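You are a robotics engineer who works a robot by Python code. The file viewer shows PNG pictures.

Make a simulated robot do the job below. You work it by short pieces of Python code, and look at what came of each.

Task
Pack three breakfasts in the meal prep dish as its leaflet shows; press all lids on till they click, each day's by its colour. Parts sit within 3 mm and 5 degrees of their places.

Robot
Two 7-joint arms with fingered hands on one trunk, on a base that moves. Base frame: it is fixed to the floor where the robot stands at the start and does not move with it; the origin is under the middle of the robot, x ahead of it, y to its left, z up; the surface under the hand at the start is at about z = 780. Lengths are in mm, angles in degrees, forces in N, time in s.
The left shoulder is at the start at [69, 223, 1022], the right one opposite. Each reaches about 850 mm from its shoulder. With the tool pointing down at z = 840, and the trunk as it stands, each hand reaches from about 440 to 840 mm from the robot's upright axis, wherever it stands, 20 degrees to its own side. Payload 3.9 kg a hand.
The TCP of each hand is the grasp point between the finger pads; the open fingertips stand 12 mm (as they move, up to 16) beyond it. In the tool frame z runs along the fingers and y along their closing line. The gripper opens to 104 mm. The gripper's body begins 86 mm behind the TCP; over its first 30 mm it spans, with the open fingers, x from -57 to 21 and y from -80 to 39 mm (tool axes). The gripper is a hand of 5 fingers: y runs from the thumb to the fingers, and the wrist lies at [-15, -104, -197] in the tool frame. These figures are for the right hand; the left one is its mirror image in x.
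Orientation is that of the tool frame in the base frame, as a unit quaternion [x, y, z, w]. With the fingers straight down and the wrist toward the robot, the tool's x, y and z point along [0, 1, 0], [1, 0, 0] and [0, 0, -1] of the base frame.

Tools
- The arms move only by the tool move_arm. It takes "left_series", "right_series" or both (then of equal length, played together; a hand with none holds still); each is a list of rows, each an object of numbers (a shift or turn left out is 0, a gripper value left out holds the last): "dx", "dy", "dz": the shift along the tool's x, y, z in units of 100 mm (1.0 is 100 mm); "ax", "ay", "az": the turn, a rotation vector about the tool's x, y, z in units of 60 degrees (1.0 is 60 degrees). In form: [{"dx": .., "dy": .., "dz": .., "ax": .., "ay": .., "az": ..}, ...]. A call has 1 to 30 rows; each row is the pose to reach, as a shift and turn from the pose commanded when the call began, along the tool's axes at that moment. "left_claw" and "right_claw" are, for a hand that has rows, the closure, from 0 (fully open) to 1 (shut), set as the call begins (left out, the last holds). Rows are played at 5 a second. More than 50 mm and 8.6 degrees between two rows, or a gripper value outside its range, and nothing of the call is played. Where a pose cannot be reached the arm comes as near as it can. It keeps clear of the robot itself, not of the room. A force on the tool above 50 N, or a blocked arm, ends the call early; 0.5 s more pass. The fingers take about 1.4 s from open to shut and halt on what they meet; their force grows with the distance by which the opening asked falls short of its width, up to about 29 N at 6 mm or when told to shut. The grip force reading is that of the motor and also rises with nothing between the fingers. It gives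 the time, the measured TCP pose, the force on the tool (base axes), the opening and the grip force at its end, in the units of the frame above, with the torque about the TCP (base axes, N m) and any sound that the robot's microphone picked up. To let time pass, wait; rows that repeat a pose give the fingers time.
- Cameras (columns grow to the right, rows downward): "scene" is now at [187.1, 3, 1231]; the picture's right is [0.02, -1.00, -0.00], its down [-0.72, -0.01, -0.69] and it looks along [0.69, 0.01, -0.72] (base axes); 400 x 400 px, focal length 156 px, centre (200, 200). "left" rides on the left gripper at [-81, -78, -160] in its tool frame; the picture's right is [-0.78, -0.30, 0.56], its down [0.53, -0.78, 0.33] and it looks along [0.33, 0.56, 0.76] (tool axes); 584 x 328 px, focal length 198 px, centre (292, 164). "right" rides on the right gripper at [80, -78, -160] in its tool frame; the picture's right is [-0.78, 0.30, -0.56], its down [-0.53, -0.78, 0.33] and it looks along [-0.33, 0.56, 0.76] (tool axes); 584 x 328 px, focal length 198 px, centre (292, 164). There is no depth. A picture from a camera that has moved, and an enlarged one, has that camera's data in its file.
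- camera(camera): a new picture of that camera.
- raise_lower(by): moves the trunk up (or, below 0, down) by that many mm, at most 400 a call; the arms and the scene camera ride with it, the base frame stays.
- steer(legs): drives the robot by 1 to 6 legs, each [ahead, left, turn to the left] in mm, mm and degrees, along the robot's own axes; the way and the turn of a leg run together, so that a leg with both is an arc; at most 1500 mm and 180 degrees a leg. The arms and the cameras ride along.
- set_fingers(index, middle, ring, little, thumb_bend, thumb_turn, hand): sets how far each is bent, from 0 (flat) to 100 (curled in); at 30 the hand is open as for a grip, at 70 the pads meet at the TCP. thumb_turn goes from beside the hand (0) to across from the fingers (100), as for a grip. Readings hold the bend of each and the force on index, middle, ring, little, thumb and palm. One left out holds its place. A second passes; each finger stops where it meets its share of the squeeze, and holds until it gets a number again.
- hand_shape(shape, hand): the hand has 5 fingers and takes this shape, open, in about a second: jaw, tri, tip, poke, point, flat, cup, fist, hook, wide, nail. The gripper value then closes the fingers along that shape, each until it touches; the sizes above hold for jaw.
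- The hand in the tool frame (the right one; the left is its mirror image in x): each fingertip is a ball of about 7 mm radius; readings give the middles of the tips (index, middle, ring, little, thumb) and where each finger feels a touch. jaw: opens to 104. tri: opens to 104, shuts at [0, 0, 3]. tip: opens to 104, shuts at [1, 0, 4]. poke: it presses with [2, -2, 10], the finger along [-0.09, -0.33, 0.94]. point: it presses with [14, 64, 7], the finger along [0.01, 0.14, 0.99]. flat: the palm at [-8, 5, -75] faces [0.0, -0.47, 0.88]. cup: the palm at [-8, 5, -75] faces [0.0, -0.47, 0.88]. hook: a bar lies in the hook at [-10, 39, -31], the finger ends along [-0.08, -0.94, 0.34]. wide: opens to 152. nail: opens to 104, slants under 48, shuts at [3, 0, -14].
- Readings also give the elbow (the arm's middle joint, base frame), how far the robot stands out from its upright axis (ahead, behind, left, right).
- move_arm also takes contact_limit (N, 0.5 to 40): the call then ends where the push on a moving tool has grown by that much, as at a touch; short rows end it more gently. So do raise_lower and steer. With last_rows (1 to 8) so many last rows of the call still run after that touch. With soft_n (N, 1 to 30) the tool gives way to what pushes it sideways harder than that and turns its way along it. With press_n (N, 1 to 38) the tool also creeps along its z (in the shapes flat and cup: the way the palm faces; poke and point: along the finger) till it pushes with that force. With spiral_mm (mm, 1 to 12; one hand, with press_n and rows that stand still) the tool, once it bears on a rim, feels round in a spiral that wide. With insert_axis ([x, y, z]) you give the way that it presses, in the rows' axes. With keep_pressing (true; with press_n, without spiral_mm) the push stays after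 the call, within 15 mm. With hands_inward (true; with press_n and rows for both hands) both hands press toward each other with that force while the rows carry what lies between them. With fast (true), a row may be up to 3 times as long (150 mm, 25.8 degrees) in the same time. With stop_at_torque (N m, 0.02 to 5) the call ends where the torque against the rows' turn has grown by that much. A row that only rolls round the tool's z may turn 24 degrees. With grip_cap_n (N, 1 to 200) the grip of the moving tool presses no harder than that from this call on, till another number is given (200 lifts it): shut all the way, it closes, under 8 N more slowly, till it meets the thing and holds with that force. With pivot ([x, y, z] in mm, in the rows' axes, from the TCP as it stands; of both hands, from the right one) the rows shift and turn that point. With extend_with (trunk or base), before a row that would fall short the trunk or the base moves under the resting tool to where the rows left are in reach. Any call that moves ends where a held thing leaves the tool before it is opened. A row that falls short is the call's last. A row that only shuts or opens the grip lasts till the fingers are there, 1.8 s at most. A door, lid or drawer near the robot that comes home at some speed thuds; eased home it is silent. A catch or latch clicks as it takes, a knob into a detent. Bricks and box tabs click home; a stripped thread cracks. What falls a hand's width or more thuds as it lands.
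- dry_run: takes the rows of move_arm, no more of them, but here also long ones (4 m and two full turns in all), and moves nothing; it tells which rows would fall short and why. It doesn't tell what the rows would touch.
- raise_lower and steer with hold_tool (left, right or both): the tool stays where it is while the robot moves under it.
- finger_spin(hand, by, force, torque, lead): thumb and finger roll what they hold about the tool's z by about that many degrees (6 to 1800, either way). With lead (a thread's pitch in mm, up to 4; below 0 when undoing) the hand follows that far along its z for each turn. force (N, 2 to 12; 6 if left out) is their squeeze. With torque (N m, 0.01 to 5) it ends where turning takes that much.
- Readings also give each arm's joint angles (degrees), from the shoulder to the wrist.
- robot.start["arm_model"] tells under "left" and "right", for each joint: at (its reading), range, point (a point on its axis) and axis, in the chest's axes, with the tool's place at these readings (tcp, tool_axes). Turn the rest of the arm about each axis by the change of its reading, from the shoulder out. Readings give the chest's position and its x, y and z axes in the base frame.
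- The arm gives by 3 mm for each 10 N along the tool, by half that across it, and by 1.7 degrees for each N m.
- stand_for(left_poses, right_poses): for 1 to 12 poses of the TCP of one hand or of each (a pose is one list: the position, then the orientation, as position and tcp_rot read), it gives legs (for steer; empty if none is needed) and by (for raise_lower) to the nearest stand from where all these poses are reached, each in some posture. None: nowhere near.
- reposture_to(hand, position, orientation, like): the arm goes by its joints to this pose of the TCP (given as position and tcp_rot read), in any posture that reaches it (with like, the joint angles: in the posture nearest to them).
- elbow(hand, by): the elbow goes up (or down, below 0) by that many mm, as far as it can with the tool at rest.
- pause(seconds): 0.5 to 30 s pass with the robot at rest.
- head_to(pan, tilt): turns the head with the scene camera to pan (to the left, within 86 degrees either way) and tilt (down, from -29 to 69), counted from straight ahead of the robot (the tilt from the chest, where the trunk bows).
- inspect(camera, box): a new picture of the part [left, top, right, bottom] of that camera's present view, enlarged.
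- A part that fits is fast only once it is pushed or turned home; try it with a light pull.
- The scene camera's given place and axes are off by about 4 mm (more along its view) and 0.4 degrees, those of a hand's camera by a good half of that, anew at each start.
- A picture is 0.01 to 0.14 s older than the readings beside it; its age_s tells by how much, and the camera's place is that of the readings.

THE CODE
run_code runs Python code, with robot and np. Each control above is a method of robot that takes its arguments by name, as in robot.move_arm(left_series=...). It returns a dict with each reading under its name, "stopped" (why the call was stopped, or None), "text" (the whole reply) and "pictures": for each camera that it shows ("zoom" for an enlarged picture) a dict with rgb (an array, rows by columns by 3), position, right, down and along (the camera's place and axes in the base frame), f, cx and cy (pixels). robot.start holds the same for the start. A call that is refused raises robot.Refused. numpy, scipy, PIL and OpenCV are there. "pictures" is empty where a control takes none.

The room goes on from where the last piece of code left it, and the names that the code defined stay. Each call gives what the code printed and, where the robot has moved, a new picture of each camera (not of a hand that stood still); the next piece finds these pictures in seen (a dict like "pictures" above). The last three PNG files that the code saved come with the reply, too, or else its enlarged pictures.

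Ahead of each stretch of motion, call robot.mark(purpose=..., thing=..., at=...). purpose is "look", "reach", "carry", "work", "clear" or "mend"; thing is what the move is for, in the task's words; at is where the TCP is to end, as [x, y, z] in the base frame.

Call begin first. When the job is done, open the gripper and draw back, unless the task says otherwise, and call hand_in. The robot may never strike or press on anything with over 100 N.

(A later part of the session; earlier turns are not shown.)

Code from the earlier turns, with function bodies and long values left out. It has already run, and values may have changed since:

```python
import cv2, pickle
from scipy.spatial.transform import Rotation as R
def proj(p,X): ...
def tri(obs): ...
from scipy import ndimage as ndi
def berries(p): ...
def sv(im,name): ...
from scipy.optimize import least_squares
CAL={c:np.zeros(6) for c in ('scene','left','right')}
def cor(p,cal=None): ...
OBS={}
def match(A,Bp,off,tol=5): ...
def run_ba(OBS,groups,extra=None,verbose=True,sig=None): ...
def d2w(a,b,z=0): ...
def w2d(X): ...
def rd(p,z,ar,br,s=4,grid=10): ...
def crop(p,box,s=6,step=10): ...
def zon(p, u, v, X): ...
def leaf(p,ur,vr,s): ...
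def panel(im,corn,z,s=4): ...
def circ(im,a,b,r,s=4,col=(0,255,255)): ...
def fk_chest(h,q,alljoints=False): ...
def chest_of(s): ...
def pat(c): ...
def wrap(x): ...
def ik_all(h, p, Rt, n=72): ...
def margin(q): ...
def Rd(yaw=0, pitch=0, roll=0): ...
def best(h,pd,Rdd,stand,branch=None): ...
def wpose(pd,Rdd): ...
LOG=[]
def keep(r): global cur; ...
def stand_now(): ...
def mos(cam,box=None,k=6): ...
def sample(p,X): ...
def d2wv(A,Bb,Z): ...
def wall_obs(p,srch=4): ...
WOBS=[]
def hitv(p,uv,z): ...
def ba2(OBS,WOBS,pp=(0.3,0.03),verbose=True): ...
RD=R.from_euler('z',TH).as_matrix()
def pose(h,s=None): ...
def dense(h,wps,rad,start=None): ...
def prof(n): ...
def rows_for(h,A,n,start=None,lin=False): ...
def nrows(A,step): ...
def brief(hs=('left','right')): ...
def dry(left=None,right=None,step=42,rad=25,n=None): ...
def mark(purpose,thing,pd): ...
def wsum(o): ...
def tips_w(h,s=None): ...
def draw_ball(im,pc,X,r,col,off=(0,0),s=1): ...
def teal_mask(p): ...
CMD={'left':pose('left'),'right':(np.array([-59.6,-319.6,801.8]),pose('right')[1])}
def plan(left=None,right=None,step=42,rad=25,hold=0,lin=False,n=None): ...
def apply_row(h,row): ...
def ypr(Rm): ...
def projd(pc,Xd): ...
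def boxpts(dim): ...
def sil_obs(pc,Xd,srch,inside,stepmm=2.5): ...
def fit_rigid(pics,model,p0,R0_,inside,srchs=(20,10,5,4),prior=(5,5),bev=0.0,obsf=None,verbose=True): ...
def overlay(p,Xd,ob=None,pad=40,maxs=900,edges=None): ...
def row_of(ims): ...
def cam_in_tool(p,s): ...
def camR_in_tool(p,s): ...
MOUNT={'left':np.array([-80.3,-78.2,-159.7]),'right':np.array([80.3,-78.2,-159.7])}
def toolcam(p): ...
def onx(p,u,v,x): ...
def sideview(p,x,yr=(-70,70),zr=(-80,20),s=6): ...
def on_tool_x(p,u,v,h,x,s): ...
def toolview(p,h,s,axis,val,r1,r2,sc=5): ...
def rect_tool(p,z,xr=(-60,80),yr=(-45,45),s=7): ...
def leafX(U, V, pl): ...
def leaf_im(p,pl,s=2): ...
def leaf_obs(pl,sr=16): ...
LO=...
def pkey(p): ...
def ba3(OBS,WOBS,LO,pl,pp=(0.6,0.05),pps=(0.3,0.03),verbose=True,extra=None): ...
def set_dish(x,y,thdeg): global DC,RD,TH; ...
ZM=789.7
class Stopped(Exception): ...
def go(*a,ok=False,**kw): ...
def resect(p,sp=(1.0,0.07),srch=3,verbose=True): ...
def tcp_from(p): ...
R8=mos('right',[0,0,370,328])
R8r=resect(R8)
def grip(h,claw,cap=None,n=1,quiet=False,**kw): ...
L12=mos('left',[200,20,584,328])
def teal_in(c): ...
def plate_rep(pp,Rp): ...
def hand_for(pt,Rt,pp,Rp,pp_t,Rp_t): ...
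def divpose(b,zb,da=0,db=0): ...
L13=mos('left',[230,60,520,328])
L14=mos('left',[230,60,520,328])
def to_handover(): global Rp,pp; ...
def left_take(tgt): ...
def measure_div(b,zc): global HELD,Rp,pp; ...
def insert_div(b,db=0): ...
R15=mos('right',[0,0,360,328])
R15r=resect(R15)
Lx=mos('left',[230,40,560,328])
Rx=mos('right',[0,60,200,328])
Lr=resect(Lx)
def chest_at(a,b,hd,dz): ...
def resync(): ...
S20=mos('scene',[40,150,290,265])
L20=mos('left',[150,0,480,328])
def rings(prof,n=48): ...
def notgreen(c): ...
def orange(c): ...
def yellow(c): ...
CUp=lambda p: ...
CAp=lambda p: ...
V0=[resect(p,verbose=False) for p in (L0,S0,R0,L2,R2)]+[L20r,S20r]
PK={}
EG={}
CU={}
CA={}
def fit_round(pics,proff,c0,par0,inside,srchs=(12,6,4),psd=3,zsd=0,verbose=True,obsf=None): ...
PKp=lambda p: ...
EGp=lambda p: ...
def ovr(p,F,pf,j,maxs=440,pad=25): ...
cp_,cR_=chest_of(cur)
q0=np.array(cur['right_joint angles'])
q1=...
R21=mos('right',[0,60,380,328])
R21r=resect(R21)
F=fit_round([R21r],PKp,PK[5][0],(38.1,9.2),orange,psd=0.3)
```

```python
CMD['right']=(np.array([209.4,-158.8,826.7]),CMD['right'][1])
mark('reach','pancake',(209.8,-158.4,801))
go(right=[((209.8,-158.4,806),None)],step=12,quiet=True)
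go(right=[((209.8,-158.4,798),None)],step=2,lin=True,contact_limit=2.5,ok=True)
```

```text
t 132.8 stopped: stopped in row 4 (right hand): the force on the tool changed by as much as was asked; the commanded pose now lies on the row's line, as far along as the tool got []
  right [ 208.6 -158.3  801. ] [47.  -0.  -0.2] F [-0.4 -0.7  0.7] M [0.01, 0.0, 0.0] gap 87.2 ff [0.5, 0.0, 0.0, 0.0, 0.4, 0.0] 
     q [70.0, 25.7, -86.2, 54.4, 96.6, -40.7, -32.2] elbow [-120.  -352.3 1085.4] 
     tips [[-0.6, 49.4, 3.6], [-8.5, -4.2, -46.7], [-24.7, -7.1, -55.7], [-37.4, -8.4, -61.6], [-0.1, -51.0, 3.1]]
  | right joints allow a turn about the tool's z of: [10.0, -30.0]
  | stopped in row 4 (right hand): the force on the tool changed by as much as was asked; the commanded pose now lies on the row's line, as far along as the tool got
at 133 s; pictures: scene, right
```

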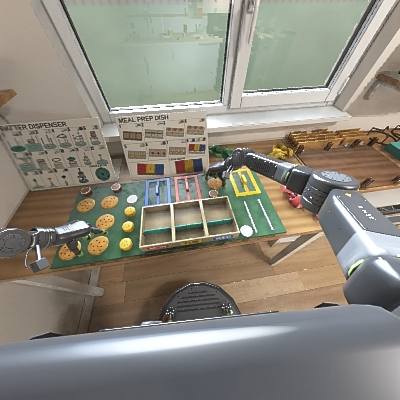

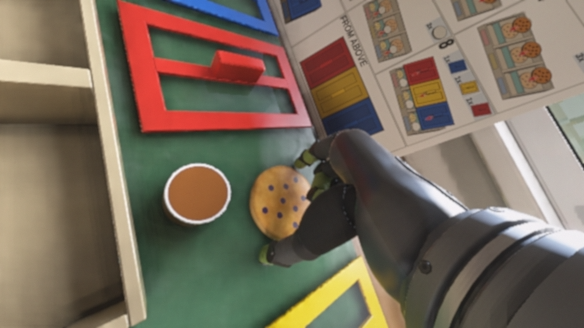

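```python
CMD['right']=(np.array([209.8,-158.4,800.8]),Rd(47))
grip('right',0.40,4)
mark('carry','pancake',(31,-126,808))
go(right=[((209.8,-158.4,822),None)],step=9)
R22=mos('right',[220,120,360,290]); sv(R22['rgb'],'a.png')
```

```text
t 133.6 stopped: None []
  right [ 210.  -157.2  801.4] [47.  -0.  -0.2] F [0.  0.  1.8] M [0.02, -0.03, -0.01] gap 77.4 ff [3.7, 0.0, 0.0, 0.0, 3.0, 0.0] 
     q [70.0, 25.8, -86.2, 54.5, 96.6, -40.7, -32.2] elbow [-120.  -352.3 1085.4] 
     tips [[0.6, 43.2, 4.2], [-9.0, -3.9, -50.2], [-24.2, -7.5, -57.7], [-35.5, -7.4, -64.3], [0.1, -43.8, 4.1]]
  | right joints allow a turn about the tool's z of: [10.0, -30.0]
t 134.8 stopped: None []
  right [ 210.6 -158.   820.6] [47.  -0.1 -0.3] F [-0.7 -0.5  0.2] M [0.02, 0.02, 0.01] gap 66.3 ff [3.6, 0.0, 0.0, 0.0, 3.5, 0.0] 
     q [71.9, 26.9, -86.1, 56.9, 95.6, -42.3, -29.7] elbow [-122.  -360.1 1094.9] 
     tips [[-0.3, 41.2, 4.1], [-9.5, -2.8, -55.2], [-24.8, -5.7, -61.5], [-36.2, -6.5, -67.7], [0.0, -41.7, 3.0]]
  | right joints allow a turn about the tool's z of: [10.0, -30.0]
at 135 s; pictures: scene, right, a.png
```

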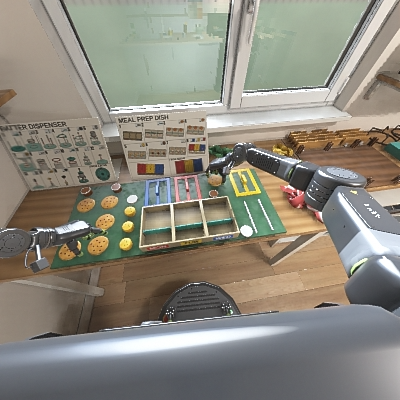

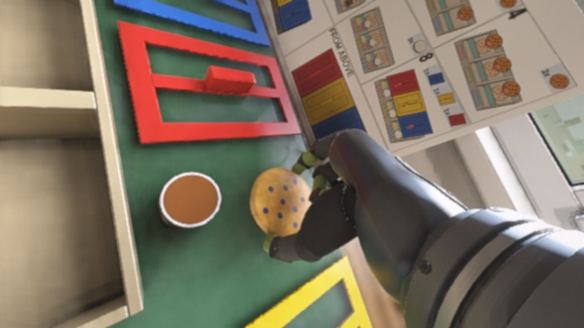

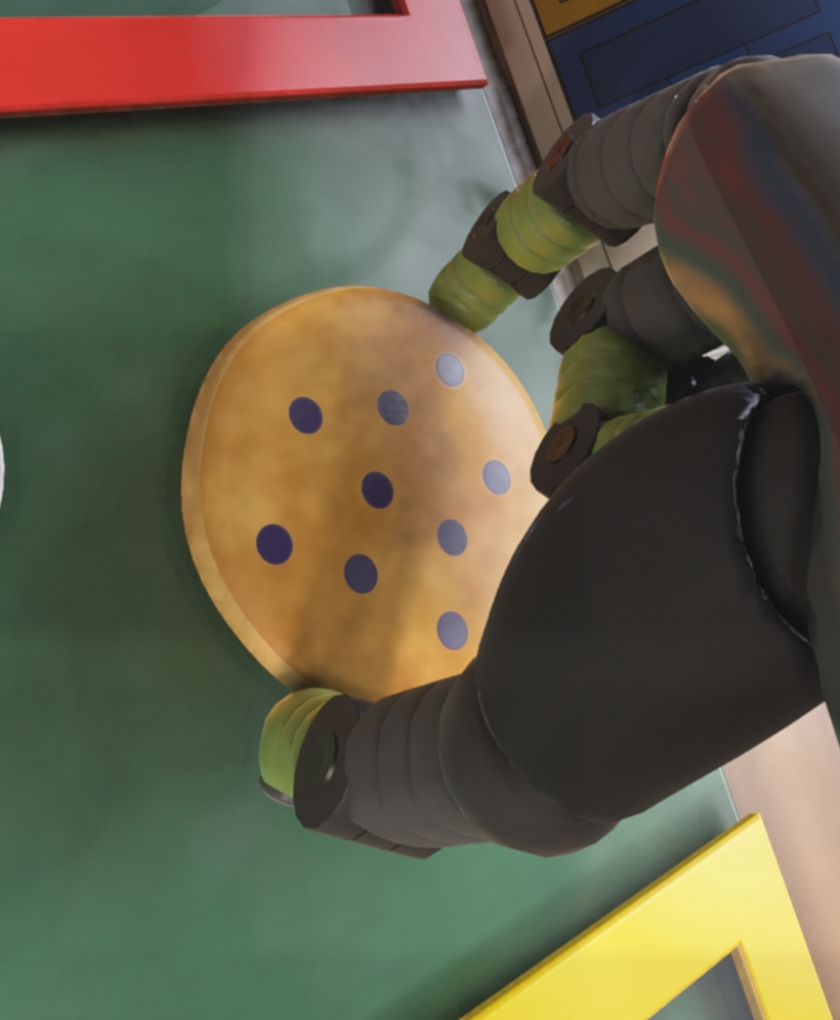

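```python
def berry_px(p):
    im=cv2.GaussianBlur(p['rgb'],(0,0),1).astype(float); r,g,b=im[...,0],im[...,1],im[...,2]
    m=(b>g+4)&(b>r-14)&(r>0.55*b)&(r>=g-3); lab,n=ndi.label(ndi.binary_opening(m,iterations=1)); out=[]
    org=(r-b>35)&(r>g+8)
    for i,sl in enumerate(ndi.find_objects(lab)):
        mm=lab[sl]==i+1
        if not 15<mm.sum()<2500: continue
        pad=7; s2=tuple(slice(max(0,s.start-pad),s.stop+pad) for s in sl); m2=lab[s2]==i+1
        ring=ndi.binary_dilation(m2,iterations=6)&~ndi.binary_dilation(m2,iterations=3)
        if org[s2][ring].mean()<0.93: continue
        yy,xx=np.nonzero(m2); out.append((xx.mean()+s2[1].start+.5,yy.mean()+s2[0].start+.5))
    return np.array(out).reshape(-1,2)
ZPK=799.2
def pattern(p,c):
    X=w2d(hitv(cor(p),berry_px(p),ZPK))[:,:2]-c[:2]; return X[np.linalg.norm(X,axis=1)<33]
def pose_berries(q,uv,pat,c0,R0_,projf=proj,verbose=True,prior=(4,4,4,6,6,6)):
    M=np.c_[pat,np.zeros(len(pat))]; x=np.zeros(6)
    for it in range(4):
        X=lambda x:c0+x[:3]+M@(R.from_rotvec(np.radians(x[3:])).as_matrix()@R0_).T
        D=np.linalg.norm(projf(q,X(x))[:,None]-uv[None],axis=2); j=D.argmin(1); k_=D.min(1)<(32 if it<2 else 6)
        s=least_squares(lambda x:np.r_[((projf(q,X(x))[k_]-uv[j[k_]])/0.5).ravel(),x/np.array(prior)],x,loss='soft_l1'); x=s.x
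    if verbose: print('berries',k_.sum(),'centre',(c0+x[:3]).round(1),'tilt',x[3:].round(1),'res',np.sqrt((s.fun[:-6]**2).mean()).round(2))
    return c0+x[:3],x[3:]
PAT={5:pattern(R21r,F[0])}; print(len(PAT[5]))
_=pose_berries(toolcam(R22),berry_px(R22),PAT[5],np.array([0,0,2.]),Rd(47).T)
_=pose_berries(toolcam(R21),berry_px(R21),PAT[5],np.array([0,0,28.]),Rd(47).T)
print(cur['right_gripper_force'],cur['right_bend'],LOG[-2]['right_bend'])
```

```text
9
berries 9 centre [-3.1  1.4  6.7] tilt [ 3.4 -0.9  0.5] res 0.98
berries 9 centre [-0.9  0.5 28.7] tilt [ 0.   0.4 -0. ] res 0.01
3.5 [44.0, 98.0, 100.0, 100.0, 44.0, 100.0] [41.0, 95.0, 97.0, 98.0, 40.0, 99.0]
at 135 s; pictures: none, as the robot has not moved
```

```python
q=toolcam(R22); uv=berry_px(R22); print(uv.round(1).tolist())
c_,t_=pose_berries(q,uv,PAT[5],np.array([0,0,2.]),Rd(47).T,prior=(10,10,10,10,10,10))
im=crop(R22,(380,240,560,400),4,20)
draw_ball(im,q,np.array(cur['right_fingertips'][0]),7,(255,0,255),(380,240),4)
im2=crop(R22,(230,620,410,820),3.2,20); draw_ball(im2,q,np.array(cur['right_fingertips'][4]),8,(255,0,255),(230,620),3.2)
Sx=robot.inspect(camera='scene',box=[200,160,236,196])['pictures']['zoom']; Sx['cam']='scene'
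sv(row_of([im,im2,cv2.resize(Sx['rgb'],(600,600),interpolation=cv2.INTER_CUBIC)]),'a.png')
for z in (2,4,6):
    X=hitv(q,uv,z)[:,:2]; Y=PAT[5]@Rd(47)[:2,:2]; D=np.linalg.norm((X-X.mean(0))[:,None]-(Y-Y.mean(0))[None],axis=2); Y=Y[D.argmin(1)]
    A=np.linalg.lstsq(np.c_[Y,np.ones(len(Y))],X,rcond=None)[0]; print(z,A.round(3).tolist(),np.abs(np.c_[Y,np.ones(len(Y))]@A-X).max().round(2))
```

```text
[[450.0, 369.7], [393.1, 407.8], [305.7, 415.5], [496.8, 477.7], [377.4, 490.3], [452.2, 537.3], [274.5, 544.3], [360.8, 573.9], [452.6, 630.8]]
berries 9 centre [-3.1  1.5  6.7] tilt [ 3.4 -1.   0.5] res 0.98
2 [[0.983, 0.001], [0.019, 0.942], [-0.731, -0.891]] 0.07
4 [[0.995, 0.001], [0.02, 0.953], [-1.732, 0.064]] 0.08
6 [[1.007, 0.001], [0.02, 0.964], [-2.734, 1.02]] 0.08
at 135 s; pictures: a.png
```

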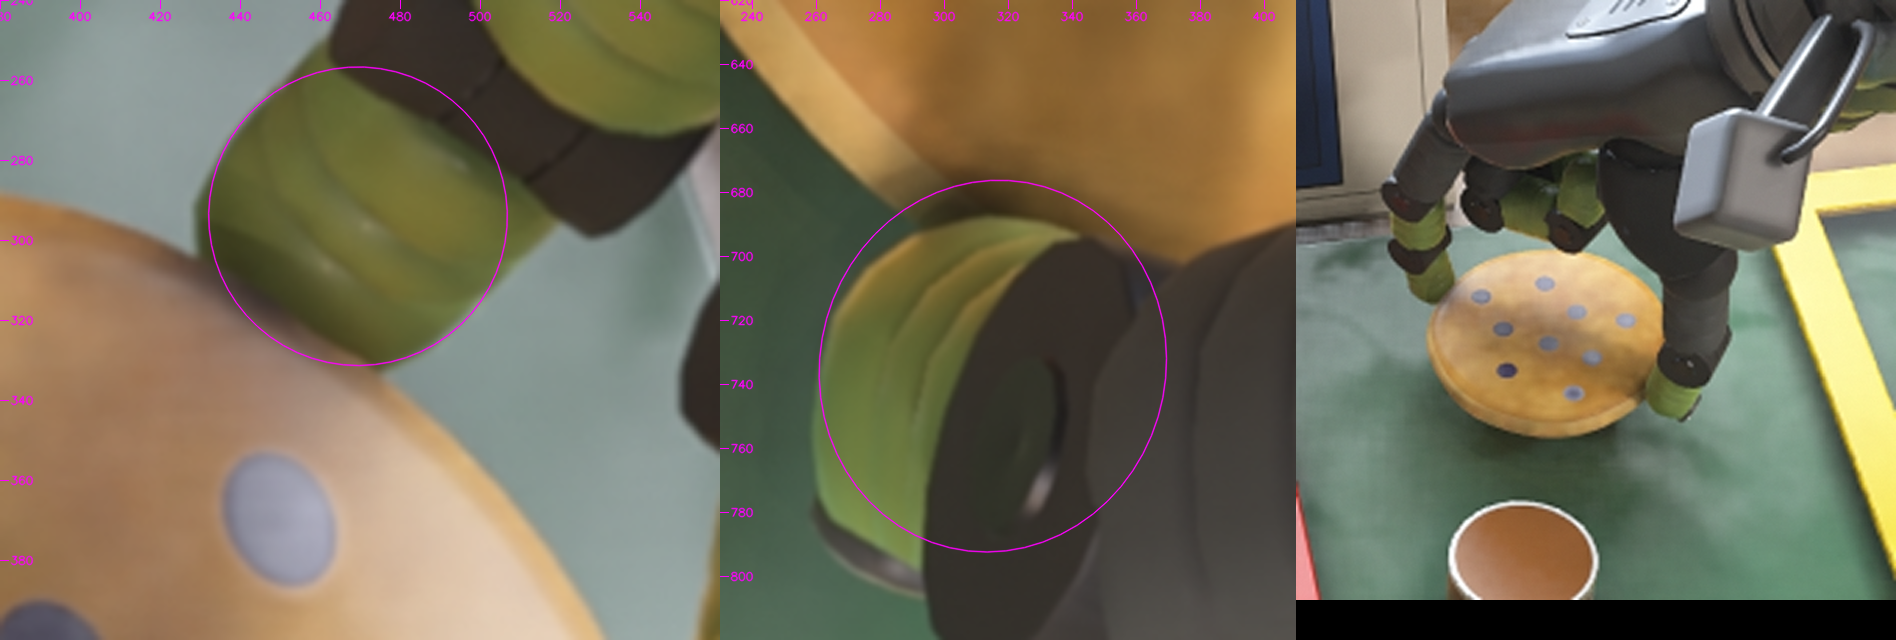

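```python
PA=31.4
off=Rd(47)@np.array([-1.5,0,0])
t_=np.array([PA,-126,0])-off
go(right=[((205,-158,862),None),((t_[0],t_[1],862),None),((t_[0],t_[1],835),None)],rad=18,step=30,hold=1)
def held_pk(h,pat,yaw,box):
    p=mos(h,box); pr=resect(p); pt,Rt=tcp_from(pr); q=toolcam(p); uv=berry_px(p); ft=np.array(cur[h+'_fingertips']); ym=(ft[0,1]-7+ft[4,1]+8)/2-0.5
    out={}
    for z in (2.5,4.5):
        X=hitv(q,uv,z)[:,:2]; X=X[np.linalg.norm(X,axis=1)<36]; Y=pat@Rd(yaw)[:2,:2]*[1,.96]; sh=np.zeros(2)
        for it in range(3):
            D=np.linalg.norm(X[:,None]-(Y+sh)[None],axis=2); k_=D.min(1)<(7 if it==0 else 3); j=D.argmin(1); sh=np.median(X[k_]-Y[j[k_]],0)
        A=np.linalg.lstsq(np.c_[Y[j[k_]]/[1,.96],np.ones(k_.sum())],X[k_],rcond=None)[0]; out[z]=A
    print('n',k_.sum(),'z2.5',out[2.5].round(3).tolist(),'z4.5',out[4.5].round(3).tolist(),'finger mid',round(ym,1))
    c=np.r_[(out[2.5][2]+out[4.5][2])/2,3.5]; print('tcp',pt,'cmd',CMD[h][0],'pancake',pt+Rt@c)
    return pt,Rt,c,p
pt,Rt,c,p=held_pk('right',PAT[5],47,[0,40,380,328]); sv(cv2.resize(p['rgb'],None,fx=.4,fy=.4,interpolation=cv2.INTER_AREA),'a.png')
```

```text
t 138.3 stopped: None []
  right [  33.  -125.4  834.3] [46.9 -0.2  0. ] F [-0.2 -0.9 -0.4] M [0.0, -0.01, -0.01] gap 62.7 ff [2.2, 0.0, 0.0, 0.0, 2.2, 0.0] 
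     q [71.0, 47.7, -94.4, 108.4, 58.6, -40.6, 19.2] elbow [-192.5 -454.6 1111.7] 
     tips [[0.0, 38.9, 4.2], [-9.5, -4.7, -52.4], [-26.1, -7.4, -60.4], [-36.9, -7.7, -65.6], [0.6, -40.0, 3.5]]
  | right joints allow a turn about the tool's z of: [150.0, -180.0]
resect right [('b', 63, 1, -1.9), ('b', -63, 7, -1.8), ('b', -186, 2, -1.9), ('a', 87, 5, -0.3), ('a', -87, 8, -0.9)] corr [0.91, 1.79, -0.37, 0.0, 0.02, 0.05] sd [0.25, 0.24, 0.26] rms 0.6
n 8 z2.5 [[0.981, 0.021], [0.013, 0.898], [-1.096, -0.622]] z4.5 [[0.993, 0.021], [0.013, 0.909], [-2.099, 0.334]] finger mid -0.6
tcp [  32.  -124.2  834. ] cmd [  30.3 -125.   835. ] pancake [  33.1 -125.4  830.5]
at 138 s; pictures: scene, right, a.png
```

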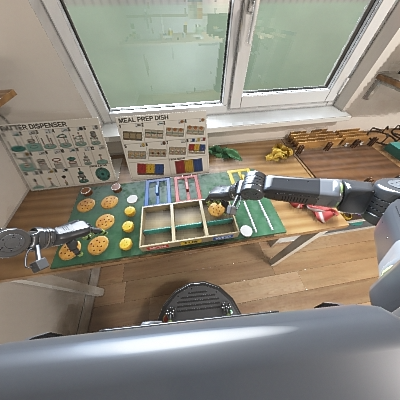

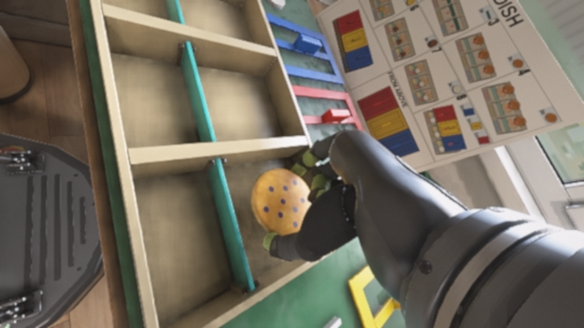

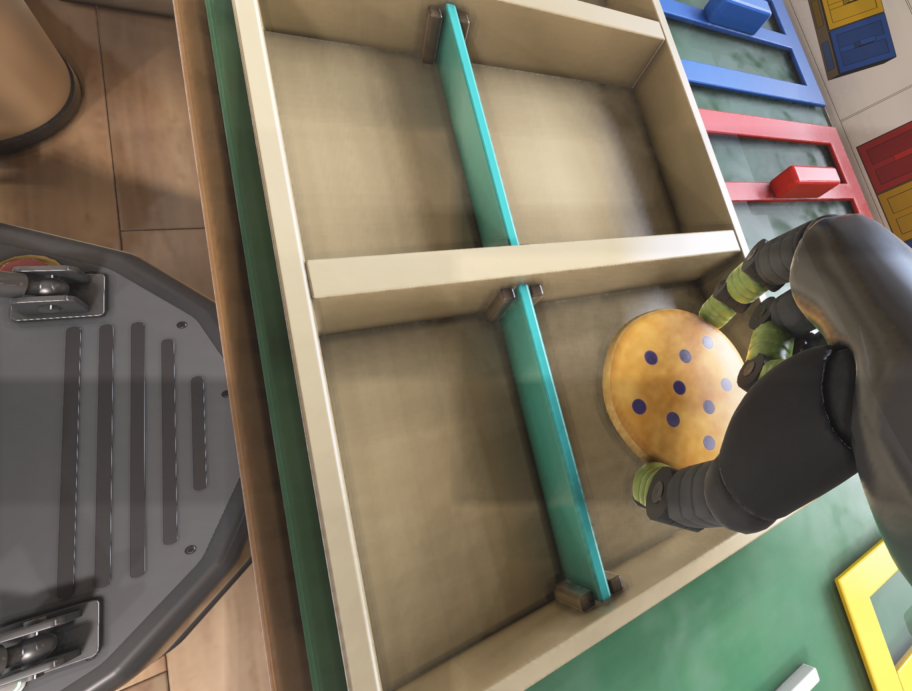

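```python
CMD['right']=(pt,Rt)
t_=np.array([PA,-126,0])-Rt@np.r_[c[:2],0]
go(right=[((t_[0],t_[1],825),Rd(47)),((t_[0],t_[1],807.8),None)],rad=4,step=9,quiet=True)
brief(['right'])
mark('clear','pancake',(t_[0],t_[1],870))
grip('right',0.20,quiet=True)
go(right=[((t_[0],t_[1],870),None)],step=25)
def placed_pk(h,pat,c0,z,box):
    p=mos(h,box); pr=resect(p); X=w2d(hitv(cor(pr),berry_px(p),z))[:,:2]-c0; X=X[np.linalg.norm(X,axis=1)<36]; Y=pat; sh=np.zeros(2)
    for it in range(3):
        D=np.linalg.norm(X[:,None]-(Y+sh)[None],axis=2); k_=D.min(1)<(7 if it==0 else 3); j=D.argmin(1); sh=np.median(X[k_]-Y[j[k_]],0)
    A=np.linalg.lstsq(np.c_[Y[j[k_]],np.ones(k_.sum())],X[k_],rcond=None)[0]
    print('n',k_.sum(),'stretch',np.linalg.svd(A[:2])[1].round(3).tolist(),'turn',round(np.degrees(A[0,1]-A[1,0])/2,1),'off place',A[2].round(1)); return pr
p=placed_pk('right',PAT[5],(PA,-126),805.4,[0,40,380,328])
sv(rd(p,805.4,(-30,95),(-190,-60),5,10),'a.png')
```

```text
t 139.8 stopped: None []
  right [  30.3 -124.9  807.5] [46.9 -0.2  0. ] F [ 0.1 -1.5  0.3] M [0.05, -0.02, -0.02] gap 63.1 ff [3.3, 0.1, 0.0, 0.0, 2.2, 0.0] 
     q [67.7, 46.7, -94.9, 106.1, 55.5, -38.2, 19.5] elbow [-194.1 -450.8 1098.6] 
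     tips [[0.0, 38.9, 4.2], [-9.5, -4.7, -52.4], [-26.1, -7.4, -60.4], [-36.9, -7.7, -65.6], [0.6, -40.0, 3.5]]
  | right joints allow a turn about the tool's z of: [150.0, -180.0]
t 142.5 stopped: None []
  right [  28.6 -125.7  869.1] [46.9 -0.2 -0.1] F [ 0.1 -0.2  0.6] M [0.02, -0.01, 0.0] gap 80.6 ff [0.0, 0.0, 0.0, 0.0, 0.1, 0.0] 
     q [74.3, 49.4, -93.2, 112.1, 61.6, -44.0, 19.5] elbow [-196.2 -459.3 1130.5] 
     tips [[0.2, 48.8, 3.6], [-8.7, -4.3, -47.3], [-25.5, -7.1, -56.0], [-36.0, -7.6, -62.7], [0.5, -49.4, 3.3]]
  | right joints allow a turn about the tool's z of: [150.0, -180.0]
resect right [('b', 63, 5, -2.9), ('b', -63, 7, -2.4), ('b', -186, 2, -2.4), ('a', 87, 7, 0.1), ('a', -87, 10, -0.3)] corr [0.42, 1.99, -0.16, 0.11, 0.05, 0.09] sd [0.3, 0.35, 0.31] rms 0.67
n 9 stretch [0.99, 0.989] turn 0.7 off place [-2.4  1.2]
at 142 s; pictures: scene, right, a.png
```

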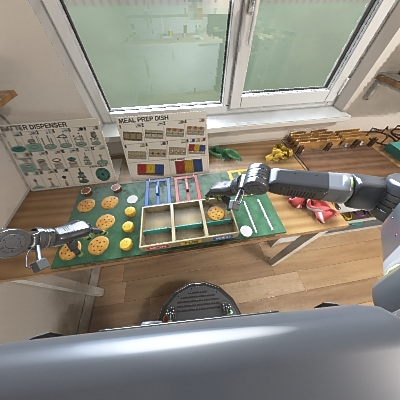

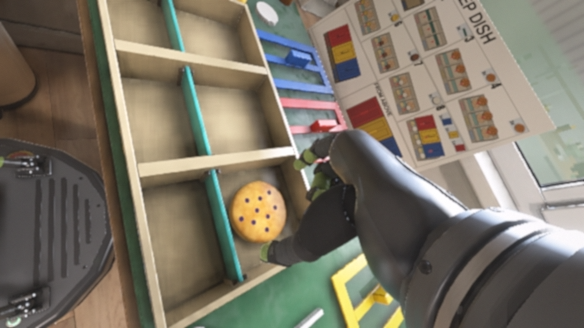

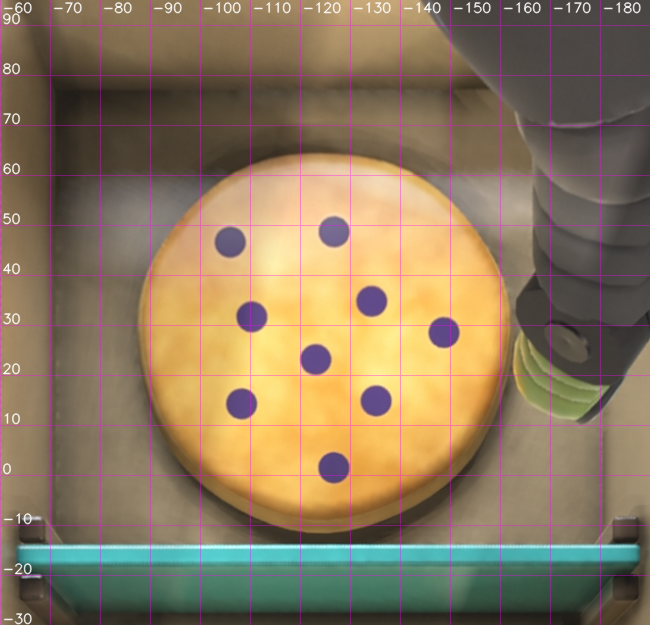

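```python
S23=mos('scene',[125,160,255,255]); S23r=resect(S23,(0.7,0.04))
o=wall_obs(p,3); print([(x[0],x[1],x[6],round(x[4],1)) for x in o])
Rraw=mos('right',[0,40,380,328]); Rr2=resect(Rraw,(2,0.2))
for pics in ([S23r],[Rr2],[S23r,Rr2]): F=fit_round(pics,PKp,(29,-125,796.4),(38.1,9.1),orange,psd=0.3,zsd=0.5)
uvS=berry_px(S23r); uvR=berry_px(Rr2); XS=w2d(hitv(cor(S23r),uvS,805.4)); XR=w2d(hitv(cor(Rr2),uvR,805.4)); T=[]
for u,x in zip(uvR,XR):
    d=np.linalg.norm(XS-x,axis=1); j=d.argmin()
    if d[j]<4: T.append(w2d(tri([(cor(Rr2),*u),(cor(S23r),*uvS[j])])[0]))
print(len(T),np.mean(T,0) if T else None,PAT[5].mean(0))
sv(row_of([rd(S23r,805.4,(-30,95),(-190,-60),4,10),ovr(Rr2,F,PKp,1,500)]),'a.png')
```

```text
resect scene [('b', 186, 7, 0.2), ('b', 63, 7, 0.3), ('b', -63, 7, 0.2), ('b', -186, 3, 0.1), ('a', 87, 10, -0.1), ('a', -87, 15, -0.3)] corr [0.31, -0.17, -0.1, 0.0, 0.01, -0.01] sd [0.32, 0.38, 0.31] rms 0.22
[('b', 63, 0, np.float64(-0.3)), ('b', 63, 18, np.float64(-0.3)), ('b', 63, 36, np.float64(-0.2)), ('b', 63, 54, np.float64(-0.2)), ('b', 63, 72, np.float64(-0.2)), ('b', -63, -72, np.float64(-0.0)), ('b', -63, -55, np.float64(0.0)), ('b', -63, 0, np.float64(-0.0)), ('b', -63, 18, np.float64(0.1)), ('b', -63, 36, np.float64(0.1)), ('b', -63, 54, np.float64(0.2)), ('b', -63, 72, np.float64(0.1)), ('b', -186, -55, np.float64(0.0)), ('b', -186, 0, np.float64(0.1)), ('a', 87, -105, np.float64(0.1)), ('a', 87, -40, np.float64(0.1)), ('a', 87, -20, np.float64(0.1)), ('a', 87, 0, np.float64(0.2)), ('a', 87, 40, np.float64(0.1)), ('a', 87, 85, np.float64(0.1)), ('a', 87, 105, np.float64(0.1)), ('a', -87, -165, np.float64(-0.0)), ('a', -87, -145, np.float64(-0.1)), ('a', -87, -125, np.float64(-0.1)), ('a', -87, -105, np.float64(-0.2)), ('a', -87, -85, np.float64(-0.1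)), ('a', -87, -40, np.float64(-0.2)), ('a', -87, -20, np.float64(-0.2)), ('a', -87, 0, np.float64(-0.2)), ('a', -87, 20, np.float64(-0.2)), ('a', -87, 40, np.float64(-0.0))]
resect right [('b', 63, 5, -2.9), ('b', -63, 7, -2.4), ('b', -186, 2, -2.4), ('a', 87, 7, 0.1), ('a', -87, 10, -0.3)] corr [1.08, 1.6, 0.07, 0.19, 0.22, 0.13] sd [0.56, 0.37, 0.44] rms 0.44
n [92] med 0.37 c [  28.6 -125.   796.4] par [37.8  8.8]
n [93] med 0.13 c [  28.6 -124.8  796.3] par [37.9  9.1]
n [91, 93] med 0.24 c [  28.5 -124.8  796.6] par [37.9  9. ]
9 [  26.6 -124.5  805.7] [-1.9  0.3]
at 142 s; pictures: a.png
```

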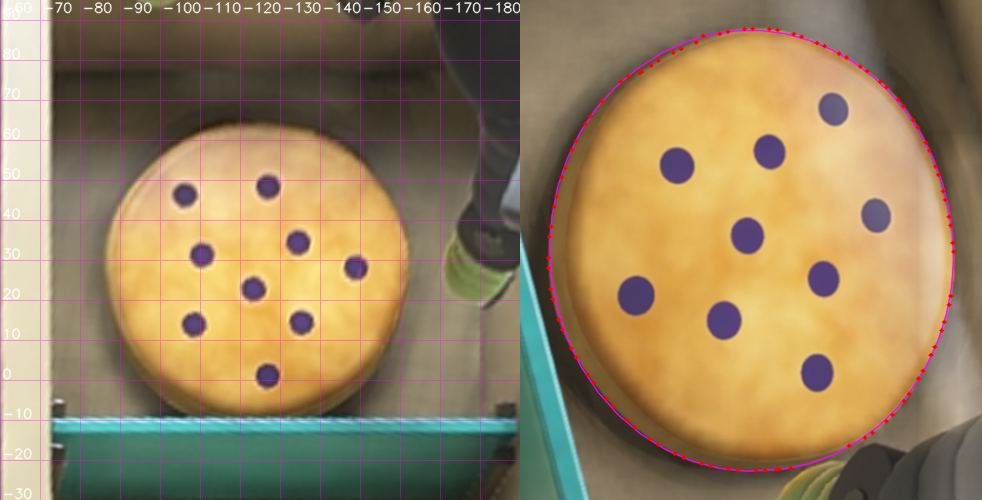

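```python
L23=mos('left',[250,0,480,130])
for p_ in (L12,L13,L14,Lx,Rx,R8,R15,R21,Rraw,L20,S20,S23,L23):
    o=wall_obs(resect(p_,(2,0.15),verbose=False),1.5); WOBS.append((p_,o))
cal,dish=ba3(OBS,WOBS,LO,np.array([301.4,30,0]),pp=(0.7,0.07))
sv(cv2.resize(L23['rgb'],None,fx=.3,fy=.3),'a.png')
```

```text
rms 0.3003054945069339
scene [1.49, -1.12, 5.64, -0.29, -0.22, 0.2] [0.57, 0.48, 0.66, 0.02, 0.04, 0.04]
left [-1.02, 0.72, 0.7, -0.16, -0.1, -0.01] [0.5, 0.47, 0.49, 0.04, 0.04, 0.04]
right [0.39, -1.96, -4.2, -0.0, -0.09, -0.02] [0.55, 0.52, 0.57, 0.05, 0.05, 0.05]
dish [478.134, 24.18, -19.196, 836.017, 799.534, 0.999, 303.212, 30.026, -0.014] [0.411, 0.447, 0.046, 0.532, 0.552, 0.001, 0.703, 0.061, 0.059]
   left [-0.06, -0.86, -1.09, 0.02, -0.03, 0.01]
   right [-0.37, -0.69, 0.02, -0.04, -0.04, 0.09]
   left [-0.09, -0.64, 0.61, 0.0, -0.06, 0.04]
   scene [-0.15, 0.08, -0.17, -0.01, -0.01, 0.01]
   scene [0.04, 0.05, 0.0, 0.0, 0.0, 0.0]
   right [0.32, 0.9, 0.39, 0.0, 0.06, 0.01]
   left [-0.14, 0.02, -0.1, 0.02, -0.01, 0.04]
   left [0.37, 0.8, 0.55, -0.02, -0.05, -0.05]
   scene [0.06, -0.02, 0.05, 0.0, 0.0, -0.01]
   right [-0.05, 0.47, -1.8, -0.0, 0.01, -0.03]
   right [0.2, -0.15, 0.09, -0.01, 0.01, 0.02]
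   right [0.15, 0.4, -1.49, -0.03, 0.0, -0.03]
   left [-1.09, 0.18, 0.62, -0.04, 0.04, -0.15]
   left [-0.01, 0.8, -0.45, -0.01, 0.04, 0.09]
   left [1.08, 0.6, 0.35, -0.02, 0.04, 0.02]
   left [0.23, -0.5, -0.83, 0.01, 0.01, -0.02]
   right [0.09, 0.6, 0.49, -0.0, 0.01, -0.04]
   right [-0.87, -0.32, 0.31, -0.01, -0.0, -0.03]
   right [-0.04, 0.17, -0.02, -0.0, 0.0, -0.02]
   right [0.3, -0.7, 0.11, 0.01, 0.01, 0.01]
   right [0.11, -1.11, 0.33, 0.11, -0.09, 0.03]
   left [0.07, -0.06, -0.24, 0.02, 0.01, -0.01]
   scene [0.05, -0.07, -0.04, 0.0, 0.0, -0.0]
   scene [0.01, -0.05, 0.17, -0.0, 0.0, 0.0]
   left [-0.51, -0.18, 0.33, -0.01, -0.01, -0.01]
at 142 s; pictures: a.png
```

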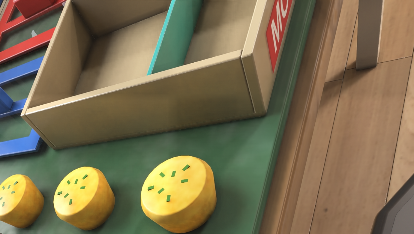

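```python
CAL.update(cal); set_dish(*dish[:3]); ZT=836.0; ZM=790.2; ZF=796.5; PA=31.5; ZPK=799.4
_resect=resect
def resect(p,sp=None,srch=4,verbose=True):
    sp=sp or ((0.7,0.04) if p['cam']=='scene' else (1.0,0.1))
    q=_resect(p,sp,srch,False); o=wall_obs(q,1.5)
    if verbose: print('resect',p['cam'],len(o),'corr',(RD.T@(q['position']-p['position'])).round(1))
    return q
Rr2=resect(Rraw); S23r=resect(S23); pt,Rt=tcp_from(Rr2); print(pt,CMD['right'][0],pose('right')[0])
F=fit_round([S23r,Rr2],PKp,(29,-125,ZF),(38,9.1),orange,psd=0.3)
CMD['right']=(pt,Rt); c=F[0]
mark('mend','pancake',(PA,-126,808))
go(right=[((c[0],c[1],835),Rd(47)),((c[0],c[1],807.8),None)],rad=8,step=18,quiet=True)
grip('right',0.32,2.5)
def pk_now(h,c0,zb,box=None,scene=True):
    p=mos(h,box or ([0,40,380,328] if h=='right' else [200,20,584,328])); pics=[resect(p)]
    F=fit_round(pics,PKp,(c0[0],c0[1],zb),(38,9.1),orange,psd=0.3)
    print('tcp',tcp_from(pics[0])[0],'cmd',CMD[h][0],'read',pose(h)[0]); return F,pics[0]
F,p=pk_now('right',c,ZF)
sv(ovr(p,F,PKp,0,500,60),'a.png')
```

```text
resect right 33 corr [0.5 0.8 0.2]
resect scene 49 corr [ 0.  -0.1  0.1]
[  27.7 -125.4  868.7] [  29.6 -124.9  870. ] [  27.9 -125.8  869.1]
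n [91, 93] med 0.24 c [  28.6 -124.9  796.5] par [37.9  9. ]
t 144.9 stopped: None []
  right [  28.9 -124.4  809.6] [46.8 -0.2  0. ] F [-1.5  0.3  0.1] M [-0.01, -0.01, 0.01] gap 70.7 ff [1.5, 0.0, 0.0, 0.1, 1.8, 0.0] 
     q [68.9, 46.8, -96.1, 106.3, 55.6, -37.8, 20.1] elbow [-192.4 -450.4 1101.9] 
     tips [[-0.4, 42.3, 4.0], [-8.4, -2.8, -48.9], [-24.5, -6.3, -58.5], [-36.0, -7.8, -64.1], [0.0, -45.3, 1.4]]
  | right joints allow a turn about the tool's z of: [150.0, -180.0]
resect right 20 corr [ 0.1 -0.7  0.1]
n [53] med 0.13 c [  28.1 -125.7  796.5] par [37.8  9.1]
tcp [  28.9 -125.5  809.7] cmd [  28.6 -124.9  807.8] read [  28.9 -124.4  809.6]
at 145 s; pictures: scene, right, a.png
```

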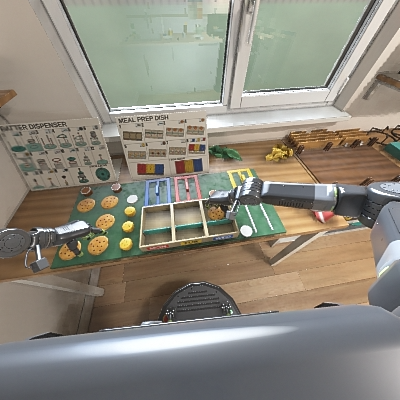

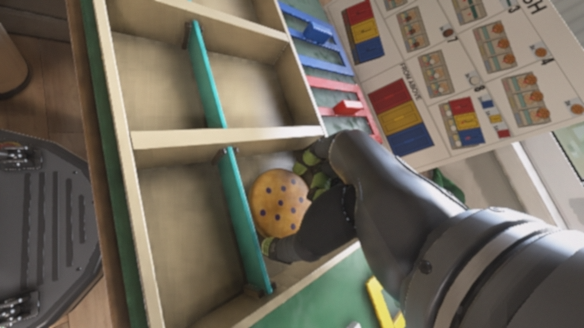

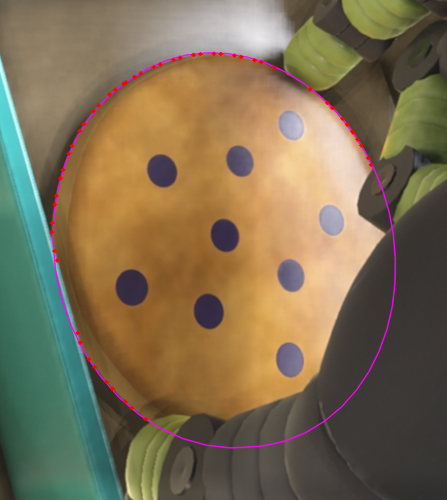

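```python
go(right=[(CMD['right'][0]+[3.2,-0.7,-0.8],None)],n=3,hold=1,quiet=True)
grip('right',0.22)
F,p=pk_now('right',(PA,-126),ZF)
sv(ovr(p,F,PKp,0,400,60),'a.png')
```

```text
t 147.2 stopped: None []
  right [  32.8 -123.   808.4] [46.8 -0.2  0. ] F [ 0.9 -0.3 -0.4] M [-0.01, -0.01, 0.0] gap 78.9 ff [0.1, 0.1, 0.0, 0.0, 0.1, 0.0] 
     q [68.9, 46.4, -96.2, 105.5, 56.2, -37.5, 19.5] elbow [-192.5 -448.5 1101.6] 
     tips [[0.3, 48.1, 4.1], [-9.1, -2.9, -47.7], [-24.5, -7.1, -55.8], [-36.2, -8.1, -62.6], [0.3, -48.0, 2.6]]
  | right joints allow a turn about the tool's z of: [150.0, -180.0]
resect right 21 corr [ 0.2 -0.4  0.3]
n [62] med 0.1 c [  30.8 -125.8  796.5] par [38.1  9.2]
tcp [  32.1 -125.4  808.6] cmd [  31.8 -125.6  807. ] read [  32.8 -123.   808.4]
at 147 s; pictures: scene, right, a.png
```

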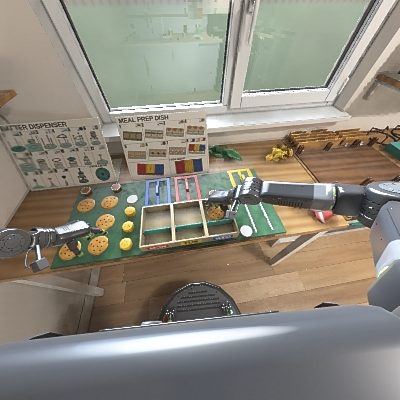

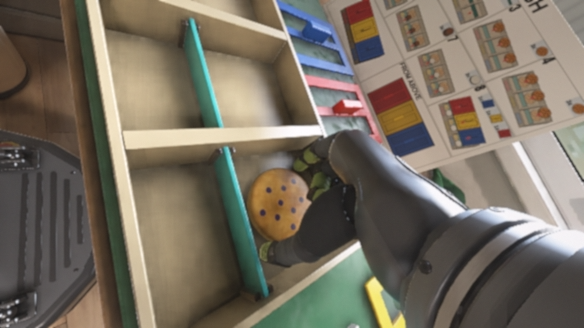

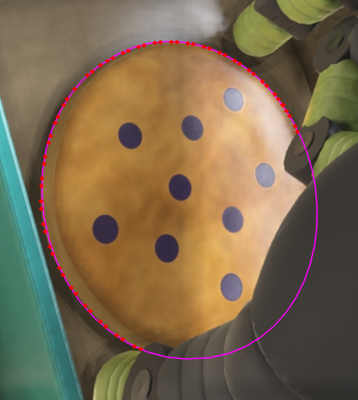

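```python
PKC={i:PK[i][0].copy() for i in PK}
def sync_pick(h,c,proff,par,inside,box=None,show=False):
    # measure the thing in the hand's own picture and take the hand's place from the same picture
    p=mos(h,box or ([150,100,370,300] if h=='right' else [220,100,440,300])); pt,Rt=tcp_from(p)
    z=np.mean([pt[2],pose(h)[0][2],CMD[h][0][2]]); q=dict(p); q['position']=p['position']+[0,0,z-pt[2]]; pt[2]=z
    F=fit_round([q],proff,(c[0],c[1],ZM),par,inside,psd=0.2); print('tcp',pt,'cmd',CMD[h][0])
    CMD[h]=(pt,CMD[h][1])
    if show: sv(ovr(q,F,proff,0,400,50),'b.png')
    return F[0]
def touch_down(h,c,zfrom=806,zto=798,other=None):
    kw={h:[((c[0],c[1],zfrom),None)]}
    if other: kw.update(other)
    go(**kw,step=14 if not other else 40,rad=25,quiet=True)
    go(**{h:[((c[0],c[1],zto),None)]},step=2,lin=True,contact_limit=2.0,ok=True,quiet=True)
    z=pose(h)[0][2]; print('touch',z,cur[h+'_finger forces'],bool(cur['stopped']))
    CMD[h]=(np.array([c[0],c[1],z if cur['stopped'] else zto]),R_keep[h])
mark('clear','pancake',(110,-270,900))
go(right=[(CMD['right'][0]+[0,0,62],None),((110,-270,900),None)],rad=20,step=40,quiet=True)
R_keep={'left':Rd(-47),'right':Rd(47)}
c=sync_pick('left',PKC[0],PKp,(38,9.1),orange,show=True)
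mark('reach','pancake',(c[0],c[1],801))
touch_down('left',c)
grip('left',0.345,3)
```

```text
n [77] med 0.16 c [-39.  360.7 790.2] par [37.9  9.1]
tcp [-41.5 361.5 826.5] cmd [-38.5 361.5 826. ]
touch 802.8 [7.8, 0.1, 0.0, 0.1, 7.6, 0.1] True
t 153.4 stopped: None []
  left [-37.6 362.7 802.7] [-47.    0.2   0.3] F [ 0.3 -0.8  3.3] M [0.04, 0.03, 0.01] gap 81.6 ff [1.9, 0.0, 0.1, 0.1, 2.9, 0.2] 
     q [-24.3, 73.1, 0.7, 110.3, 87.0, -39.1, -35.7] elbow [-364.6  549.8 1103.8] 
     tips [[0.2, 41.6, 5.1], [8.9, -3.0, -55.2], [24.6, -5.8, -62.2], [37.8, -7.2, -67.2], [0.6, -43.3, 3.0]]
  | left joints allow a turn about the tool's z of: [170.0, -160.0]
at 153 s; pictures: scene, right, left, b.png
```

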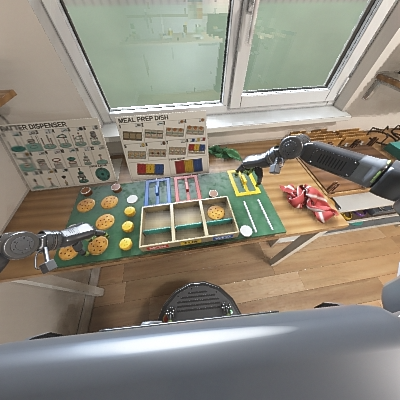

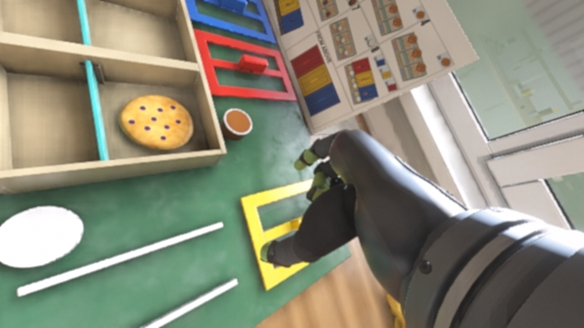

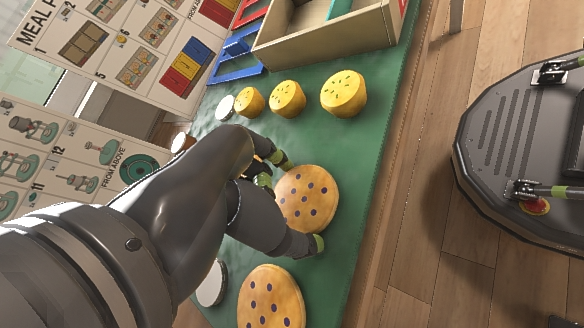

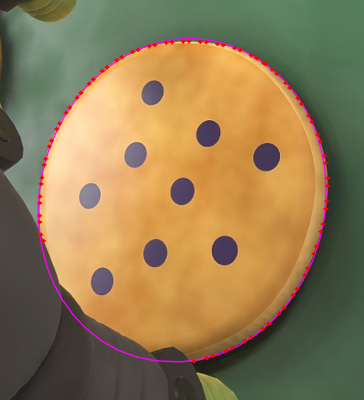

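```python
mark('carry','pancake',(PA,126,808))
go(left=[((c[0],c[1],825),None)],step=9)
def in_hand_pk(h):
    p=mos(h,[220,120,360,290] if h=='right' else [220,120,370,290]); q=toolcam(p); uv=berry_px(p); return p,q,uv
p,q,uv=in_hand_pk('left'); sv(cv2.resize(p['rgb'],None,fx=.5,fy=.5,interpolation=cv2.INTER_AREA),'a.png')
```

```text
t 154.7 stopped: stopped in row 4 (left hand): the held thing left the tool; the commanded pose is now the measured one []
  left [-36.5 362.  814. ] [-47.    0.    0.2] F [-0.5  1.1 -0.6] M [0.0, 0.01, 0.0] gap 72.7 ff [0.1, 0.0, 0.0, 0.0, 0.0, 0.1] 
     q [-27.6, 74.7, 4.5, 112.0, 87.9, -39.2, -34.4] elbow [-364.5  551.6 1112.8] 
     tips [[0.3, 41.8, 2.9], [8.8, -4.0, -47.1], [25.1, -7.6, -54.8], [36.6, -8.4, -61.5], [0.5, -43.4, 3.1]]
  | left joints allow a turn about the tool's z of: [170.0, -160.0]
  | stopped in row 4 (left hand): the held thing left the tool; the commanded pose is now the measured one
Traceback (most recent call last):
  File "code91", line 3, in <module>
    go(left=[((c[0],c[1],825),None)],step=9)
    ~~^^^^^^^^^^^^^^^^^^^^^^^^^^^^^^^^^^^^^^
  File "code48", line 9, in go
    raise Stopped(r['stopped'])
Stopped: stopped in row 4 (left hand): the held thing left the tool; the commanded pose is now the measured one
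at 155 s; pictures: scene, left
```

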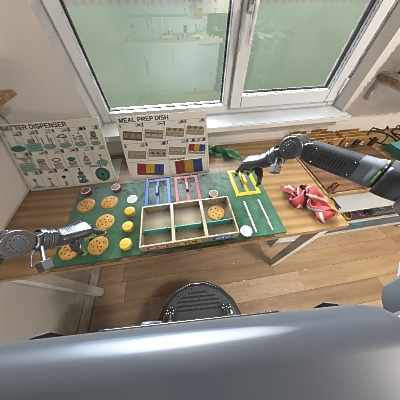

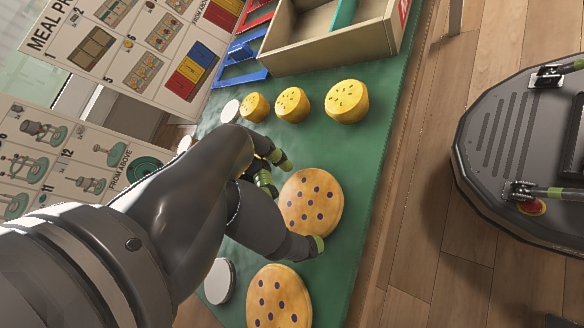

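```python
def grip(h,claw,cap=None,n=1,quiet=False,**kw):
    k_={h+'_series':[dict(dx=0.0)]*n,h+'_claw':claw}
    if cap: k_['grip_cap_n']=cap
    keep(robot.move_arm(**k_,**kw))
    if not quiet: print('grip',h,pose(h)[0],'gap',cur[h+'_finger_gap'],'ff',cur[h+'_finger forces'],'F',(RD.T@np.array(cur[h+'_ft_force'])).round(1),'tips',[cur[h+'_fingertips'][i] for i in(0,4)],cur.get('heard',''))
    if cur['stopped']: CMD[h]=pose(h); raise Stopped(cur['stopped'])
mark('mend','pancake',(c[0],c[1],801))
try: grip('left',0.19,quiet=True)
except Stopped as e: print(e); grip('left',0.19,quiet=True)
c=sync_pick('left',c,PKp,(38,9.1),orange,show=True); print(cur['left_finger_gap'])
def touch_down(h,c,zfrom=804.5,zto=798.5,other=None):
    kw={h:[((c[0],c[1],zfrom),R_keep[h])]}
    if other: kw.update(other)
    go(**kw,step=12 if not other else 40,rad=25,quiet=True)
    go(**{h:[((c[0],c[1],zto),None)]},step=1,lin=True,contact_limit=1.5,ok=True,quiet=True)
    z=pose(h)[0][2]; print('touch',z,cur[h+'_finger forces'],bool(cur['stopped']),cur['left_ft_force'] if h=='left' else cur['right_ft_force'])
    CMD[h]=(np.array([c[0],c[1],z if cur['stopped'] else zto]),R_keep[h])
touch_down('left',c)
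grip('left',0.42,4)
```

```text
n [74] med 0.13 c [-39.1 362.4 790.2] par [38.   9.1]
tcp [-38.3 362.6 813.9] cmd [-36.5 362.  814. ]
85.2
touch 800.6 [0.3, 0.1, 0.1, 0.1, 0.2, 0.0] True [-0.5, 0.0, 0.6]
grip left [-38.3 362.8 801.1] gap 71.8 ff [2.7, 0.0, 0.0, 0.0, 2.4, 0.0] F [0.3 0.2 1. ] tips [[0.4, 42.1, 3.5], [-0.4, -44.1, 3.3]]
at 159 s; pictures: scene, left, b.png
```

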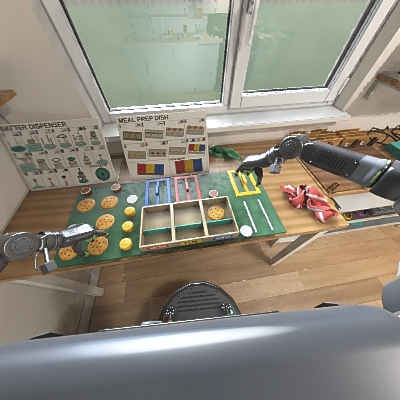

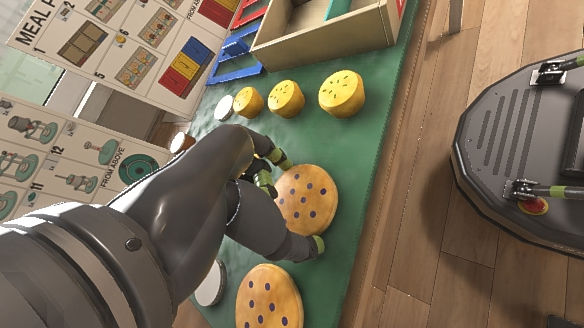

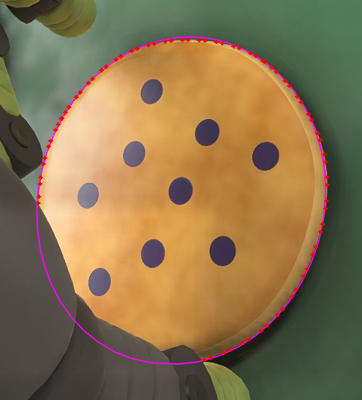

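```python
mark('carry','pancake',(PA,126,808))
go(left=[((c[0],c[1],822),None)],step=6)
p,q,uv=in_hand_pk('left'); sv(cv2.resize(p['rgb'],None,fx=.5,fy=.5,interpolation=cv2.INTER_AREA),'a.png')
```

```text
t 160.2 stopped: None []
  left [-40.5 360.4 821.1] [-47.    0.    0.2] F [ 0.7  0.9 -0.8] M [-0.02, -0.01, 0.04] gap 63.8 ff [3.3, 0.0, 0.0, 0.1, 3.2, 0.0] 
     q [-29.9, 75.2, 7.4, 112.8, 88.2, -39.6, -33.9] elbow [-365.3  554.5 1116.9] 
     tips [[0.0, 38.3, 4.1], [8.3, -3.5, -55.2], [25.0, -5.8, -61.6], [36.2, -6.9, -68.6], [0.3, -41.3, 3.2]]
  | left joints allow a turn about the tool's z of: [170.0, -150.0]
Traceback (most recent call last):
  File "code93", line 4, in <module>
    p,q,uv=in_hand_pk('left'); sv(cv2.resize(p['rgb'],None,fx=.5,fy=.5,interpolation=cv2.INTER_AREA),'a.png')
           ^^^^^^^^^^
NameError: name 'in_hand_pk' is not defined
at 160 s; pictures: scene, left
```

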